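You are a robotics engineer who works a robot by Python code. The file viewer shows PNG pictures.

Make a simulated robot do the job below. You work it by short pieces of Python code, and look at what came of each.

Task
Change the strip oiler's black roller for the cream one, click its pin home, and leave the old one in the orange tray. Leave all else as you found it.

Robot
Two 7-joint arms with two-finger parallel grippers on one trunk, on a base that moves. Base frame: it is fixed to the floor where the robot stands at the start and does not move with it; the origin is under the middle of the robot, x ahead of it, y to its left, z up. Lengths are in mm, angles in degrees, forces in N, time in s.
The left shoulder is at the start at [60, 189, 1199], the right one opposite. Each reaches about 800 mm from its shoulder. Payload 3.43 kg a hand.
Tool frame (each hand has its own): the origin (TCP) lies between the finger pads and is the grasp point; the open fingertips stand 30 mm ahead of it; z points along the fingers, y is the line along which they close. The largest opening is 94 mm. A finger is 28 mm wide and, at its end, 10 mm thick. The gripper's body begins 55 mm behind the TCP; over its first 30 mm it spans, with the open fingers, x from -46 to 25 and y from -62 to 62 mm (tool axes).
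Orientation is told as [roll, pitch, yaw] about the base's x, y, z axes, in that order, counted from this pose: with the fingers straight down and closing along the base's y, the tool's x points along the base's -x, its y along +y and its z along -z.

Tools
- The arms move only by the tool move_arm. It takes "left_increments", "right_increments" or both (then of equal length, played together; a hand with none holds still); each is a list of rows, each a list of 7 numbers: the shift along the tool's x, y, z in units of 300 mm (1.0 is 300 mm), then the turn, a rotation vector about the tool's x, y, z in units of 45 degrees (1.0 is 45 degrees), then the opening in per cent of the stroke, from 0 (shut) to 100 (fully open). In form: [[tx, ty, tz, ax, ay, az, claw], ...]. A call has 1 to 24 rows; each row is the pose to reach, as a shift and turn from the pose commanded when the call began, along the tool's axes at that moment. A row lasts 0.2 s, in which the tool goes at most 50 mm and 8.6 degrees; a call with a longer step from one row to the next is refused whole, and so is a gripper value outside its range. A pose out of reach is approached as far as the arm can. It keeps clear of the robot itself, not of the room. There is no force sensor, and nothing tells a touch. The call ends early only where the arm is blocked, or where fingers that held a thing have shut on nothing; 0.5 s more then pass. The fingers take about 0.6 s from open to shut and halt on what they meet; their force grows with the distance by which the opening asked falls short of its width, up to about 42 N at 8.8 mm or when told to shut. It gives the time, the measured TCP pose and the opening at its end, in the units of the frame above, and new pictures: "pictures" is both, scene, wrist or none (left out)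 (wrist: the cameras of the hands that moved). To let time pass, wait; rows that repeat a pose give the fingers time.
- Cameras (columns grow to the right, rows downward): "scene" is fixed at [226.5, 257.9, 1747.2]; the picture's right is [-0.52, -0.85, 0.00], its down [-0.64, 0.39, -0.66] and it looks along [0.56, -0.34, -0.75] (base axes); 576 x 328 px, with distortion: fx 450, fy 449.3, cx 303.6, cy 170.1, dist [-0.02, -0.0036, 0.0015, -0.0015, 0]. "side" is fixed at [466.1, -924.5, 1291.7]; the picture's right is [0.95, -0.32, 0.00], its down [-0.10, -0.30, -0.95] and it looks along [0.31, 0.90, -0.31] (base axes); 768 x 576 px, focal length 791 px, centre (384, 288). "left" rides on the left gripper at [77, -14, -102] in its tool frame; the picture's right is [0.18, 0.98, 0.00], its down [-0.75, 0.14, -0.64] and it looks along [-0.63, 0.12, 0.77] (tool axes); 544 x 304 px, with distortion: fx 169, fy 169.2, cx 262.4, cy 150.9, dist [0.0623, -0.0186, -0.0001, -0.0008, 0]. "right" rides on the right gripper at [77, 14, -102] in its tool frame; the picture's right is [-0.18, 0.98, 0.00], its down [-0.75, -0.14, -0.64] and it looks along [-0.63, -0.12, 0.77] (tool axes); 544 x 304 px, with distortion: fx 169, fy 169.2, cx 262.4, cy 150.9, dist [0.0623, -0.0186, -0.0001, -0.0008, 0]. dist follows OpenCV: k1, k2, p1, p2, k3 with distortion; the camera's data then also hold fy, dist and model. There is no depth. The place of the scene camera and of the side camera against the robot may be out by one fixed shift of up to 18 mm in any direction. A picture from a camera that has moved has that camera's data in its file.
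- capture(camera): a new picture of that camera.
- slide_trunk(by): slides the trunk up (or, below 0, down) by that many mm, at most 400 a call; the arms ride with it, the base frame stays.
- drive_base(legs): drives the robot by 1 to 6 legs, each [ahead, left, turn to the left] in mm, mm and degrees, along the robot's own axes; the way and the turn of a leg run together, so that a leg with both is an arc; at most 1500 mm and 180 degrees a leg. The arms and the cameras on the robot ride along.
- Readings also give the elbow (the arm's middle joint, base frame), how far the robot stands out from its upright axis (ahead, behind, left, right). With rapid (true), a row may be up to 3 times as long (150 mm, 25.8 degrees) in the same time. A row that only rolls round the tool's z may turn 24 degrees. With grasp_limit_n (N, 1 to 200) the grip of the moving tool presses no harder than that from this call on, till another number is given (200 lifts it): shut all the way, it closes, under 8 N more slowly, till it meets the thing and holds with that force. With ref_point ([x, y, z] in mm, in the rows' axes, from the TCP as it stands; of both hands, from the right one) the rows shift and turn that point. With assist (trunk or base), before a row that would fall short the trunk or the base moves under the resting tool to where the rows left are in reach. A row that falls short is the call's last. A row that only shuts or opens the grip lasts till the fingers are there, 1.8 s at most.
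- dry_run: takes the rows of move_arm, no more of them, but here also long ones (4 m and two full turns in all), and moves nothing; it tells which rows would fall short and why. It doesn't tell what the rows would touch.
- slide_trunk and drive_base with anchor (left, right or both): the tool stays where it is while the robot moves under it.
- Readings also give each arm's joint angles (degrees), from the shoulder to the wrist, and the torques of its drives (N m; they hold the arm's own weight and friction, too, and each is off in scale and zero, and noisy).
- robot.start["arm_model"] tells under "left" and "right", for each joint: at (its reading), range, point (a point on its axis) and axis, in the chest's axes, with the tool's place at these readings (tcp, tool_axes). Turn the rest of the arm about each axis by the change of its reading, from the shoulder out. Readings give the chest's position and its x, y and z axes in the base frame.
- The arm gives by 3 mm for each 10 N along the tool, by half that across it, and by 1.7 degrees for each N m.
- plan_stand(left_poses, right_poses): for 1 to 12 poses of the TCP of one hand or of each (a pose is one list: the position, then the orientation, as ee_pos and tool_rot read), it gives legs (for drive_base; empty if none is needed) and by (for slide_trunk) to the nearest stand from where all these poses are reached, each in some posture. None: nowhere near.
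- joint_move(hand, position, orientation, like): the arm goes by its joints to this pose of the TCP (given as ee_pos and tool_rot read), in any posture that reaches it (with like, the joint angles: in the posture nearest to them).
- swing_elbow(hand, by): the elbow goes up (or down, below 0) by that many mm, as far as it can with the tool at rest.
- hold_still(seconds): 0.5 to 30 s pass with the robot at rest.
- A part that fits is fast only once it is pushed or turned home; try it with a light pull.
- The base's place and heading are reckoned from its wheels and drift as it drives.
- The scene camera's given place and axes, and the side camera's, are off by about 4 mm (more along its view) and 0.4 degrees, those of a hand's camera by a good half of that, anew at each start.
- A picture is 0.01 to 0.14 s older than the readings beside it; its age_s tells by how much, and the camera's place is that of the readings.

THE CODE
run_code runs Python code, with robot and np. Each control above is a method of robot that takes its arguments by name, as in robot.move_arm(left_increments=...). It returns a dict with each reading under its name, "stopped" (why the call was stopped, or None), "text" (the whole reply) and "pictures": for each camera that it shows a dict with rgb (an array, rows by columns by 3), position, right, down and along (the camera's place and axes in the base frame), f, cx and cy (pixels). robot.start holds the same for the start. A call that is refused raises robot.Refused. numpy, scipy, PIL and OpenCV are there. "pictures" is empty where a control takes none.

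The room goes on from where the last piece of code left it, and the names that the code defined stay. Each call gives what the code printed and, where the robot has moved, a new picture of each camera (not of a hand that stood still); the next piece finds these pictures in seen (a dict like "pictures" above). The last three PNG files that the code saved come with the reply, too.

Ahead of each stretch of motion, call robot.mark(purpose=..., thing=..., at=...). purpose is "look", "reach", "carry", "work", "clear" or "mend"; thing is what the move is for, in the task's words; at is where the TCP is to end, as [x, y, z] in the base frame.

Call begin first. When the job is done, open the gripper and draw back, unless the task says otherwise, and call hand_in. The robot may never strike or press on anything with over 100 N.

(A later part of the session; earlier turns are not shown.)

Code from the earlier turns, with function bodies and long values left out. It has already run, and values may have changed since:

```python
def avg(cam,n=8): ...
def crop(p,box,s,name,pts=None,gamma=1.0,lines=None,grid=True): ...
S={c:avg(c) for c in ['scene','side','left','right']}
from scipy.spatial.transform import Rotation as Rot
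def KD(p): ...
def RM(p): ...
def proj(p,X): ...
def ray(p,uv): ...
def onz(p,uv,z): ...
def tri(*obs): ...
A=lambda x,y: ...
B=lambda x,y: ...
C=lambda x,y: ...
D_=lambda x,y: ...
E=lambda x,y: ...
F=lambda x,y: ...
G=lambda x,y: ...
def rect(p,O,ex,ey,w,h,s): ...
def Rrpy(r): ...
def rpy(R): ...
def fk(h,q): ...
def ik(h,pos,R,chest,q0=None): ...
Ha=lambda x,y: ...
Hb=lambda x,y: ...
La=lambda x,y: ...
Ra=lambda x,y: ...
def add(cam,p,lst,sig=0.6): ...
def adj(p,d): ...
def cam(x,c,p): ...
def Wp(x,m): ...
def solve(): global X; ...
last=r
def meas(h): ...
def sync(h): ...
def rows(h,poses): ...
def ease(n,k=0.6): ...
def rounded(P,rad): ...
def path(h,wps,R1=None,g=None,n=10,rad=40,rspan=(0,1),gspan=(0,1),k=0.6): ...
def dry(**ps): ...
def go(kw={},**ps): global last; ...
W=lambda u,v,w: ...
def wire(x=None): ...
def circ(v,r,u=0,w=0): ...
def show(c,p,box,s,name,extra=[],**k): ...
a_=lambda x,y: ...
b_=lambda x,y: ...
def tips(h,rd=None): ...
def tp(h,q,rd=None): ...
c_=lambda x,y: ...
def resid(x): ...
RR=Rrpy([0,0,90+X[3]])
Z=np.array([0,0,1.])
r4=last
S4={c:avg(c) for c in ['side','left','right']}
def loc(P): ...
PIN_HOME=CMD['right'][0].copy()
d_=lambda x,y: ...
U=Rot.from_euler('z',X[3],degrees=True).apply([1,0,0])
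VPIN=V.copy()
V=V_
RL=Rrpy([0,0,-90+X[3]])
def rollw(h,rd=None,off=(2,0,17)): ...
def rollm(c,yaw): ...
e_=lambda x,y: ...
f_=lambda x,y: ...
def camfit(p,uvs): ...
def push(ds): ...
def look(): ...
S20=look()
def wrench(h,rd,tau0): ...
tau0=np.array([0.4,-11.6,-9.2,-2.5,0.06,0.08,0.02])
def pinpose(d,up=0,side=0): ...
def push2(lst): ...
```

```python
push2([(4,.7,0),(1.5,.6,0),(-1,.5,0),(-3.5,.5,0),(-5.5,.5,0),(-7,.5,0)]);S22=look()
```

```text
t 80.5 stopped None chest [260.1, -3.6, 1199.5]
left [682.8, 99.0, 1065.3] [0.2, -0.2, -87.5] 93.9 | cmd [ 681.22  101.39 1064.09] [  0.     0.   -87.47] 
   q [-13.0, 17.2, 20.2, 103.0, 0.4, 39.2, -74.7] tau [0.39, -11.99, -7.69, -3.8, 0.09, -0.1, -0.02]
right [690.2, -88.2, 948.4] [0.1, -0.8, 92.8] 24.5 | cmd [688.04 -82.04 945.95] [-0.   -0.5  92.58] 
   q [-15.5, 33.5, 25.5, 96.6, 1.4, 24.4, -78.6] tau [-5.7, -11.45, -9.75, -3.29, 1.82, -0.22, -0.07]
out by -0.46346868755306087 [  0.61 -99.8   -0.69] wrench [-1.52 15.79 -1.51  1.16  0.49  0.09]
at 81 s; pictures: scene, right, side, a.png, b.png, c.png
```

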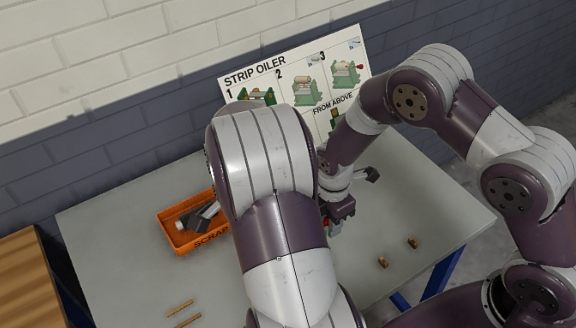

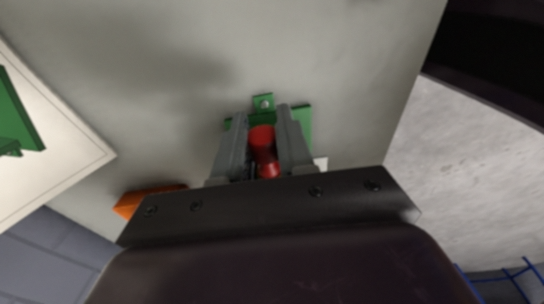

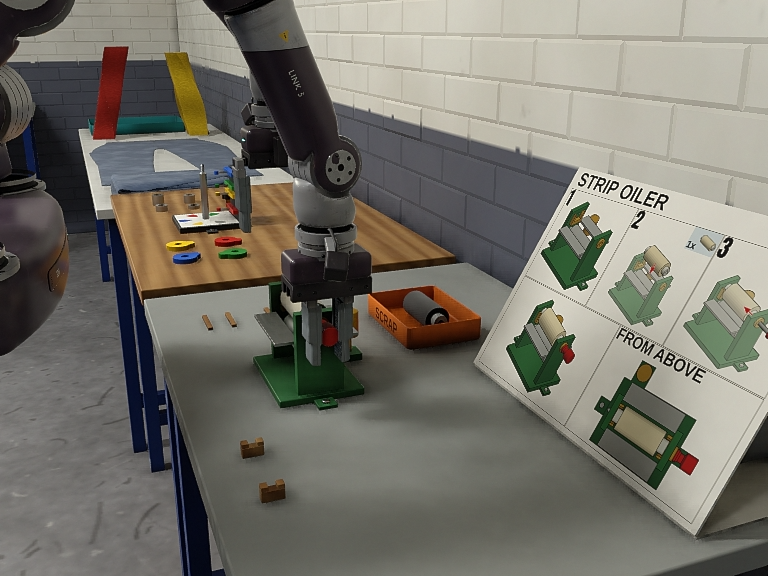

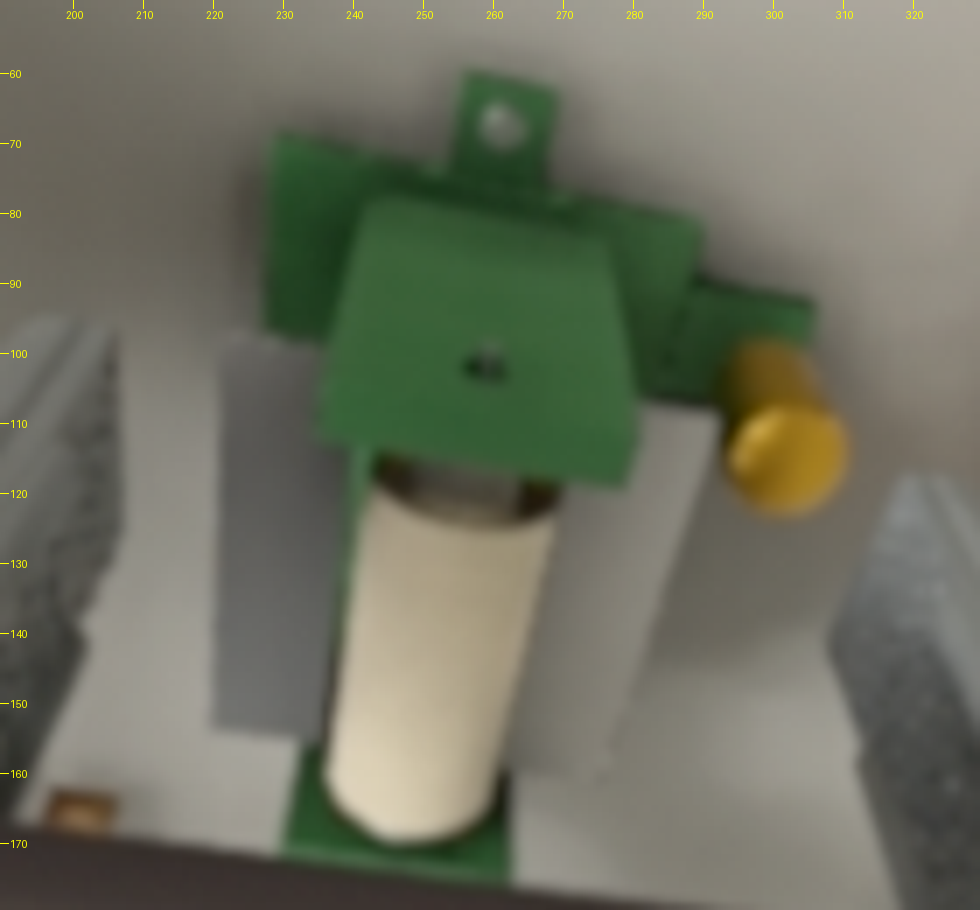

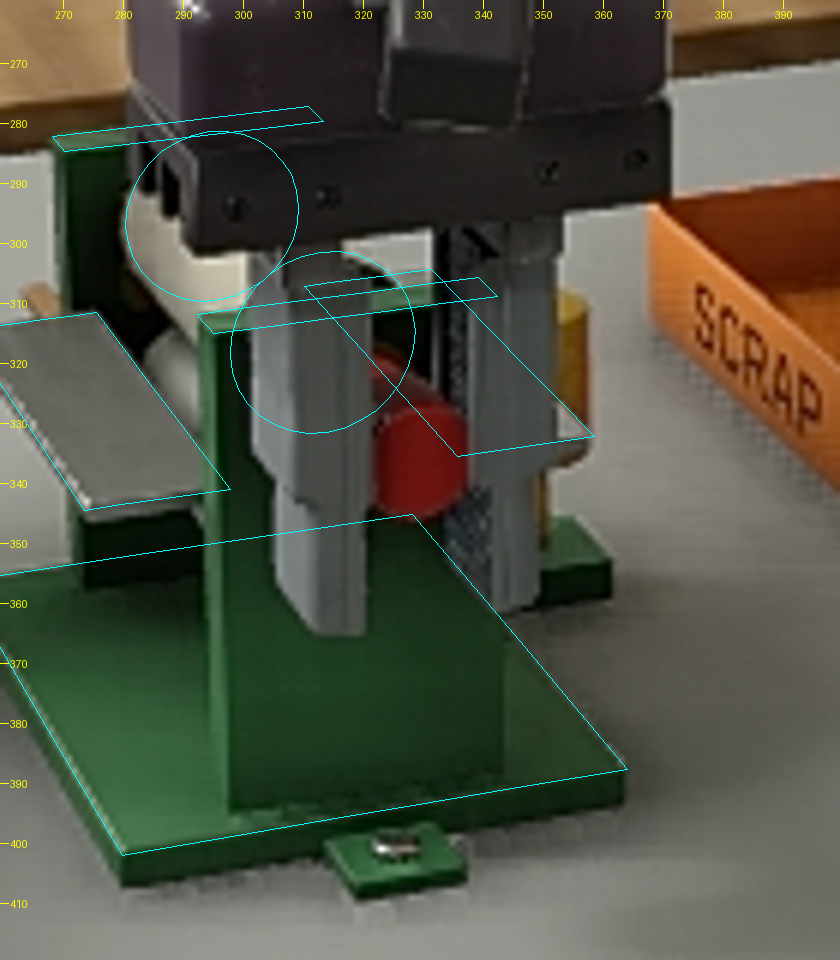

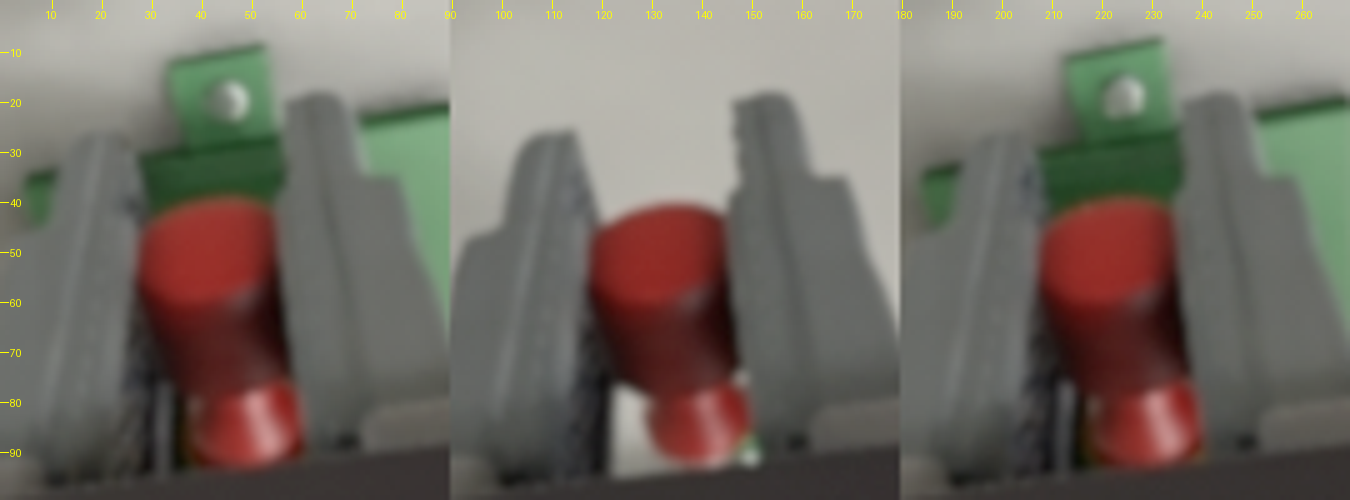

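```python
push2([(-8.5,.2,0),(-10,0,0)]);S23={c:avg(c,8) for c in ['side','left','right']}
push2([(-6,0,0),(-2,0,0),(.5,0,0),(2,0,0)]);S24={c:avg(c,8) for c in ['side','left','right']}
crop(np.hstack([s_['side']['rgb'][310:372,300:352] for s_ in(S4,S22,S23,S24)]),(0,0,208,62),7,'a.png',gamma=.7)
crop(np.hstack([s_['right']['rgb'][85:185,230:300] for s_ in(S4,S22,S23,S24)]),(0,0,280,100),5,'b.png',gamma=.7)
crop(np.hstack([S4['left']['rgb'][98:138,238:282]]+[s_['left']['rgb'][86:126,238:282] for s_ in(S22,S23,S24)]),(0,0,176,40),8,'c.png',gamma=.7)
```

```text
t 83.3 stopped None chest [259.8, -5.6, 1200.2]
left [681.4, 99.0, 1065.1] [0.2, -0.1, -87.6] 93.9 | cmd [ 681.22  101.39 1064.09] [  0.     0.   -87.47] 
   q [-12.9, 17.2, 20.3, 103.0, 0.4, 39.2, -74.9] tau [0.46, -11.89, -8.0, -3.86, 0.07, -0.13, -0.03]
right [690.0, -88.2, 948.4] [0.0, -0.6, 92.5] 24.5 | cmd [687.9  -79.07 946.19] [ 0.    0.   92.58] 
   q [-15.8, 33.4, 25.5, 96.7, 0.9, 24.2, -77.7] tau [-8.52, -12.13, -9.93, -3.4, 2.41, -0.47, -0.04]
out by -0.4724747191596039 [  0.41 -99.79  -0.69] wrench [-4.89 22.52 -0.48  1.19 -0.02  0.06]
t 84.7 stopped None chest [259.3, 1.4, 1199.7]
left [682.3, 104.7, 1064.1] [0.2, -0.3, -87.5] 93.9 | cmd [ 681.22  101.39 1064.09] [  0.     0.   -87.47] 
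   q [-13.0, 17.2, 20.2, 103.0, 0.3, 39.2, -74.7] tau [0.32, -11.0, -8.12, -4.35, 0.08, -0.09, -0.01]
right [690.0, -88.2, 948.6] [-0.1, -0.5, 92.5] 24.5 | cmd [688.44 -91.06 946.19] [ 0.    0.   92.58] 
   q [-15.0, 33.2, 25.7, 97.0, 1.2, 23.7, -78.7] tau [1.81, -10.28, -7.99, -1.85, -0.44, 0.28, 0.01]
out by -0.4724747191596039 [  0.41 -99.79  -0.49] wrench [ 0.88 -3.58 -3.04 -0.49  0.08  0.01]
at 85 s; pictures: scene, left, side, a.png, b.png, c.png
```

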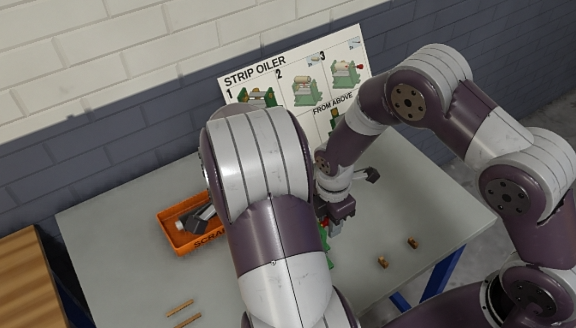

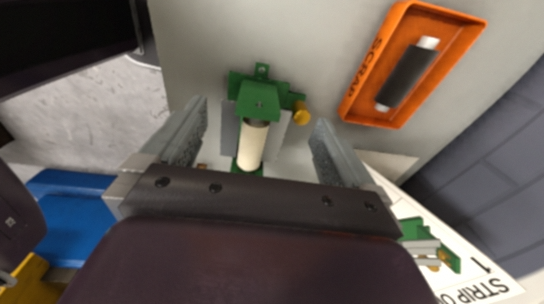

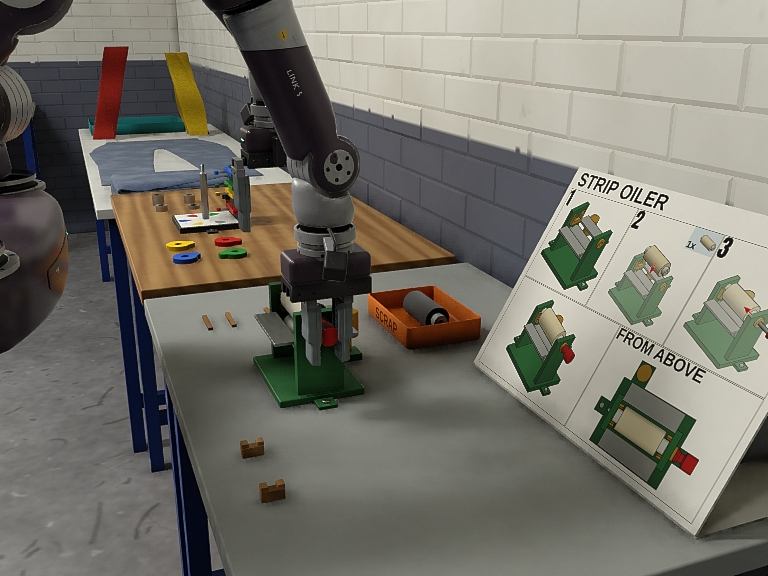

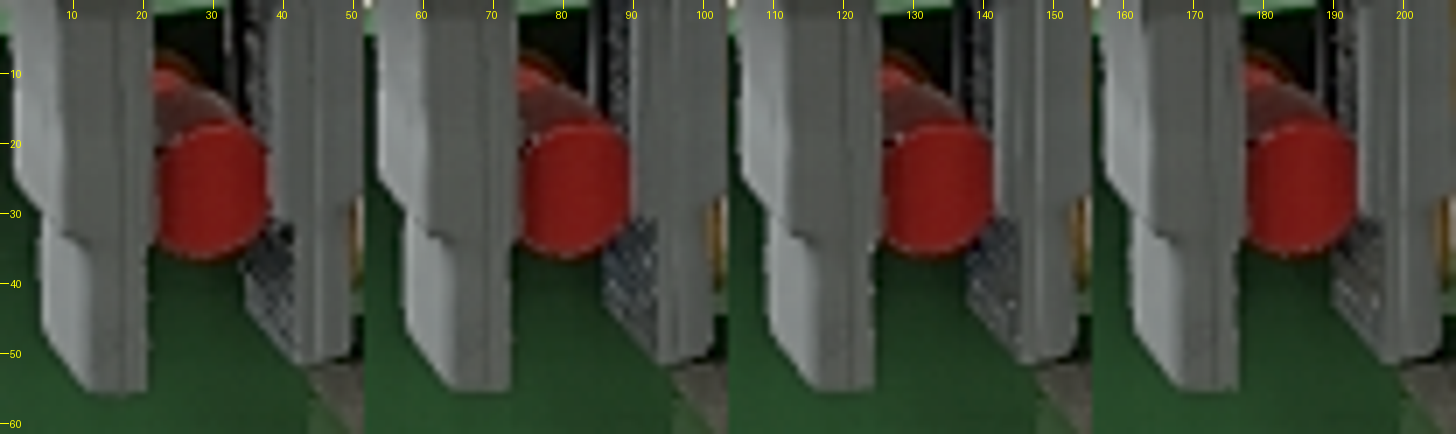

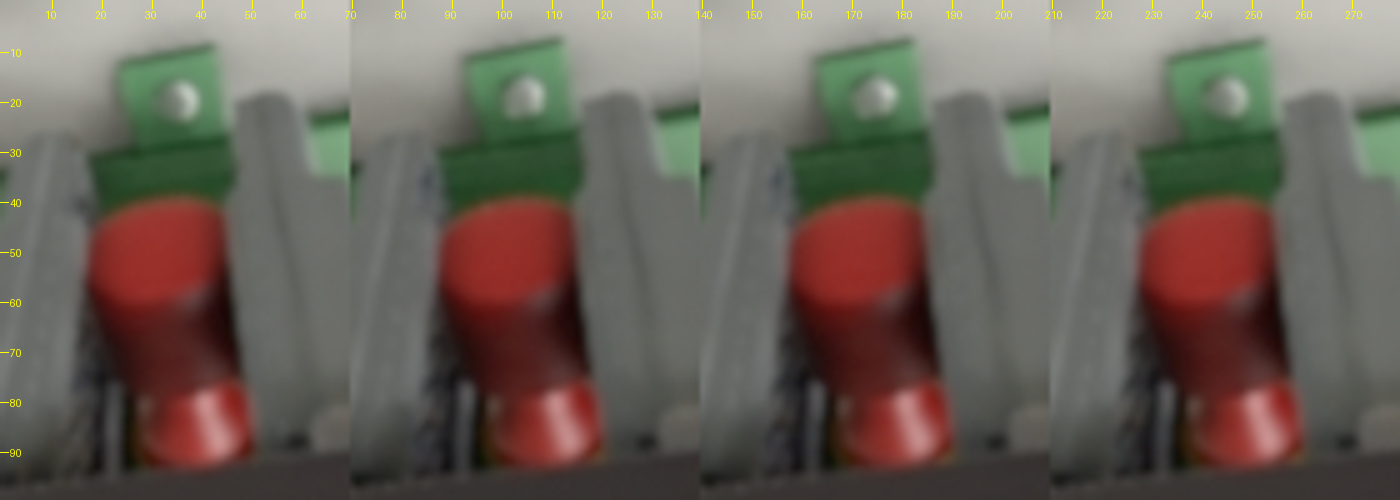

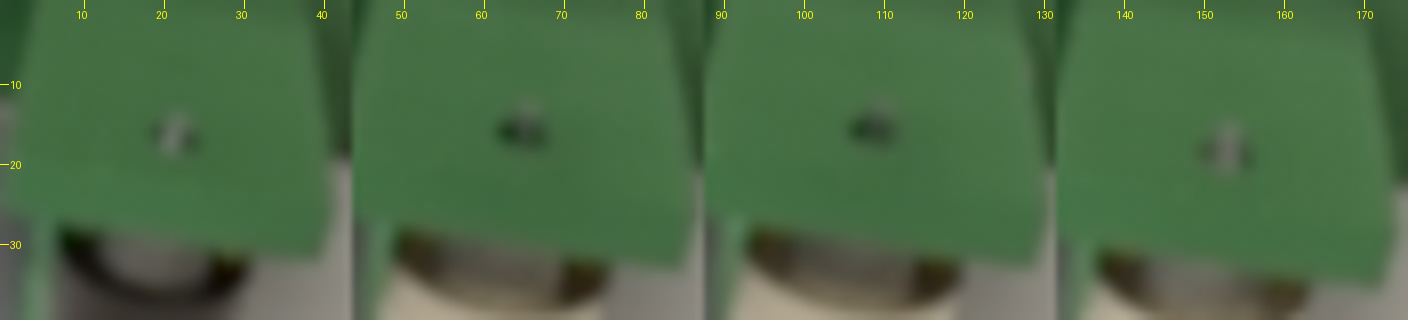

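```python
pe=np.array([630,-170,1100.])
robot.mark(purpose="clear",thing="pin",at=list(map(float,pe)))
p=PIN_HOME+0.5*VPIN+0.8*Z
go(right=[(p,RR,0),(p,RR,55)])
pr=path('right',[p+85*Z-6*V,pe],RR,100,n=10,rad=40,gspan=(.3,.9),k=.8)
pl=path('left',[np.array([630,235,1100.])],RL,100,n=10,k=.8)
go(right=pr,left=pl)
S25={c:avg(c,10) for c in ['side','scene']}
crop(np.hstack([S['side']['rgb'][270:370,255:365],S25['side']['rgb'][270:370,255:365]]),(0,0,220,100),7,'a.png',gamma=.8)
crop(np.hstack([S['scene']['rgb'][200:310,240:350],S25['scene']['rgb'][200:310,240:350]]),(0,0,220,110),7,'b.png',gamma=.8)
def redc(p,box):
    a=p['rgb'][box[1]:box[3],box[0]:box[2]].astype(float);m=(a[...,0]>2.2*a[...,1])&(a[...,0]>60);y,x=np.nonzero(m);return x.mean()+box[0],y.mean()+box[1],m.sum()
for c,b in(('side',(305,310,341,350)),('scene',(315,205,345,232))): print(c,redc(S[c],b),redc(S25[c],b))
```

```text
t 85.7 stopped None chest [259.0, -0.5, 1201.8]
left [681.1, 102.8, 1065.8] [0.2, -0.3, -87.6] 93.9 | cmd [ 681.22  101.39 1064.09] [  0.     0.   -87.47] 
   q [-13.0, 17.3, 20.2, 102.9, 0.3, 39.2, -74.7] tau [0.02, -11.44, -8.0, -4.09, 0.04, -0.06, 0.02]
right [688.2, -88.7, 946.8] [0.3, -0.1, 93.0] 51.2 | cmd [688.33 -88.57 946.99] [ 0.    0.   92.58] 
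   q [-15.3, 33.4, 25.6, 96.7, 0.4, 24.4, -78.2] tau [0.4, -11.53, -9.23, -2.6, 0.07, 0.08, 0.02]
t 88.8 stopped None chest [259.1, -0.6, 1200.4]
left [630.9, 233.0, 1098.0] [0.2, -0.3, -87.6] 93.9 | cmd [ 630.  235. 1100.] [  0.     0.   -87.47] 
   q [8.3, 4.7, 20.8, 114.2, 0.5, 40.1, -96.1] tau [-0.15, -9.18, -7.25, -3.99, 0.04, -0.07, 0.02]
right [632.0, -169.2, 1101.9] [-0.1, -0.1, 92.9] 93.1 | cmd [ 630. -170. 1100.] [ 0.    0.   92.58] 
   q [-3.5, 4.8, 19.5, 114.8, 0.1, 40.7, -89.6] tau [0.28, -7.12, -8.36, -3.73, 0.04, 0.07, 0.05]
side (np.float64(325.61764705882354), np.float64(331.3781512605042), np.int64(476)) (np.float64(325.369978858351), np.float64(331.88794926004226), np.int64(473))
scene (np.float64(328.91603053435114), np.float64(219.95419847328245), np.int64(131)) (np.float64(328.7829457364341), np.float64(220.2248062015504), np.int64(129))
at 89 s; pictures: scene, right, left, side, a.png, b.png
```

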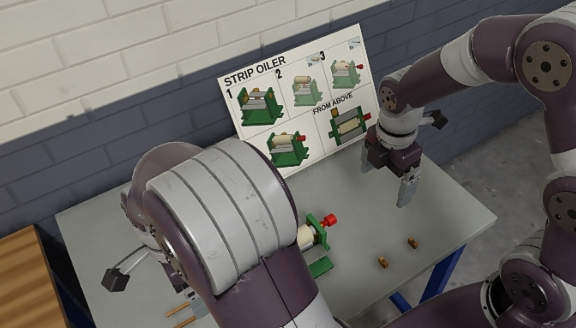

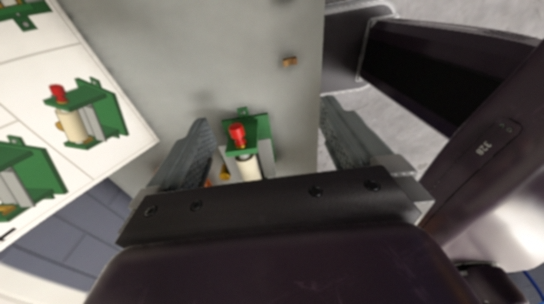

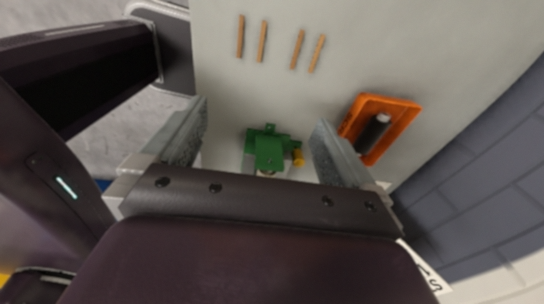

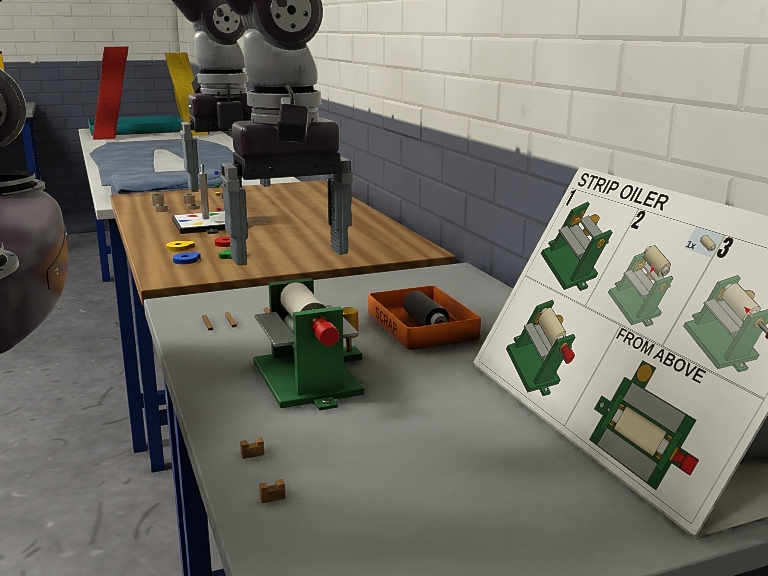

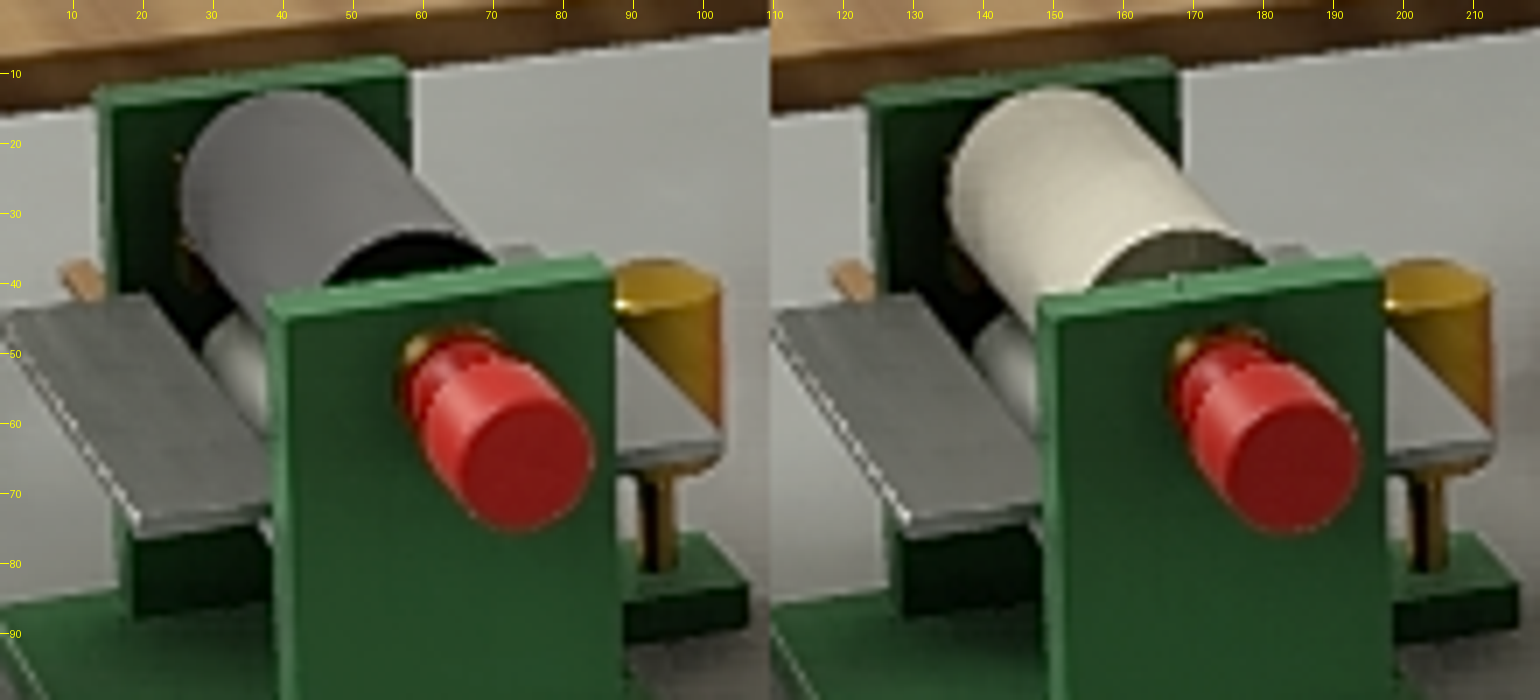

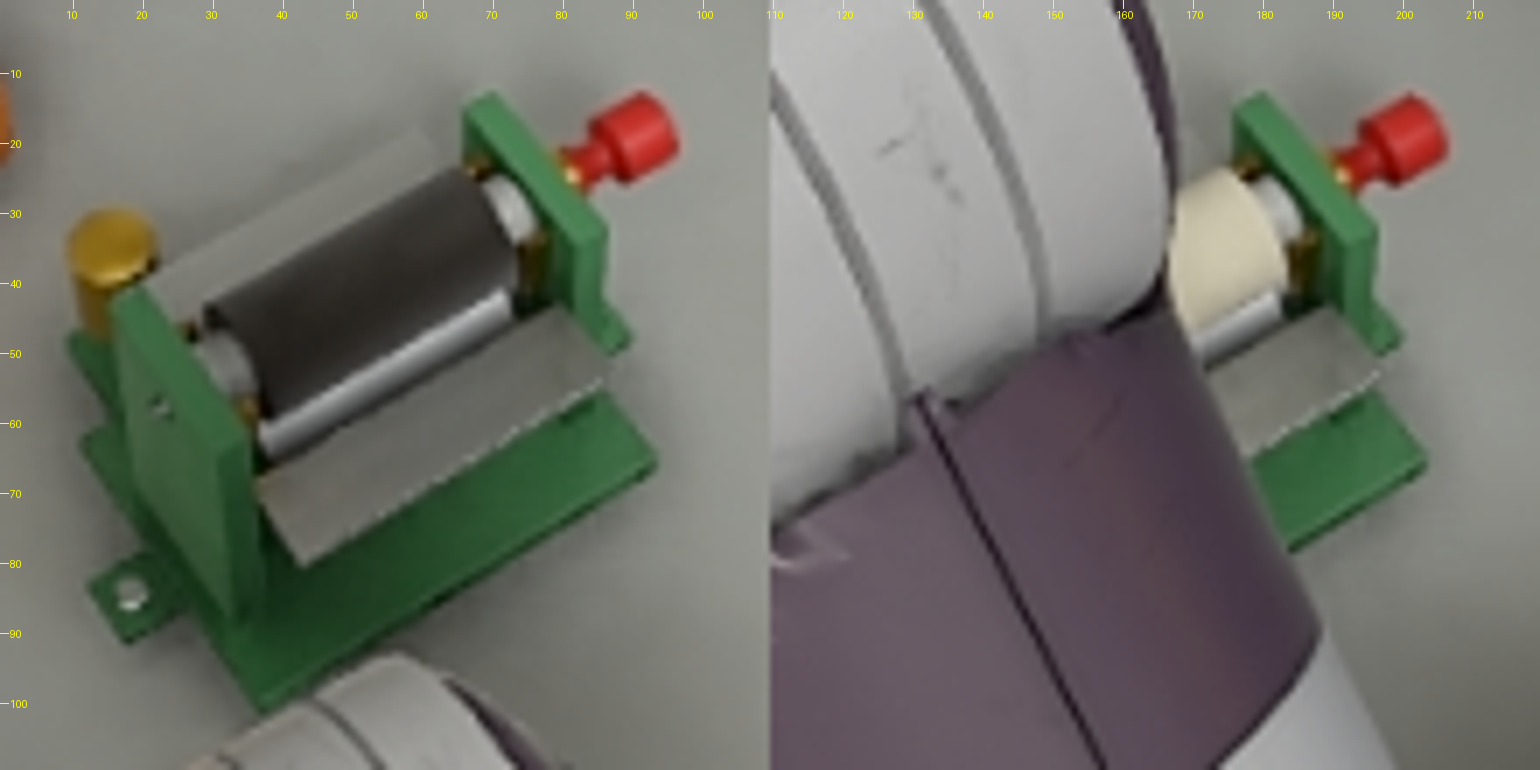

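Request:
hand_in()

```text
Handed in.
```

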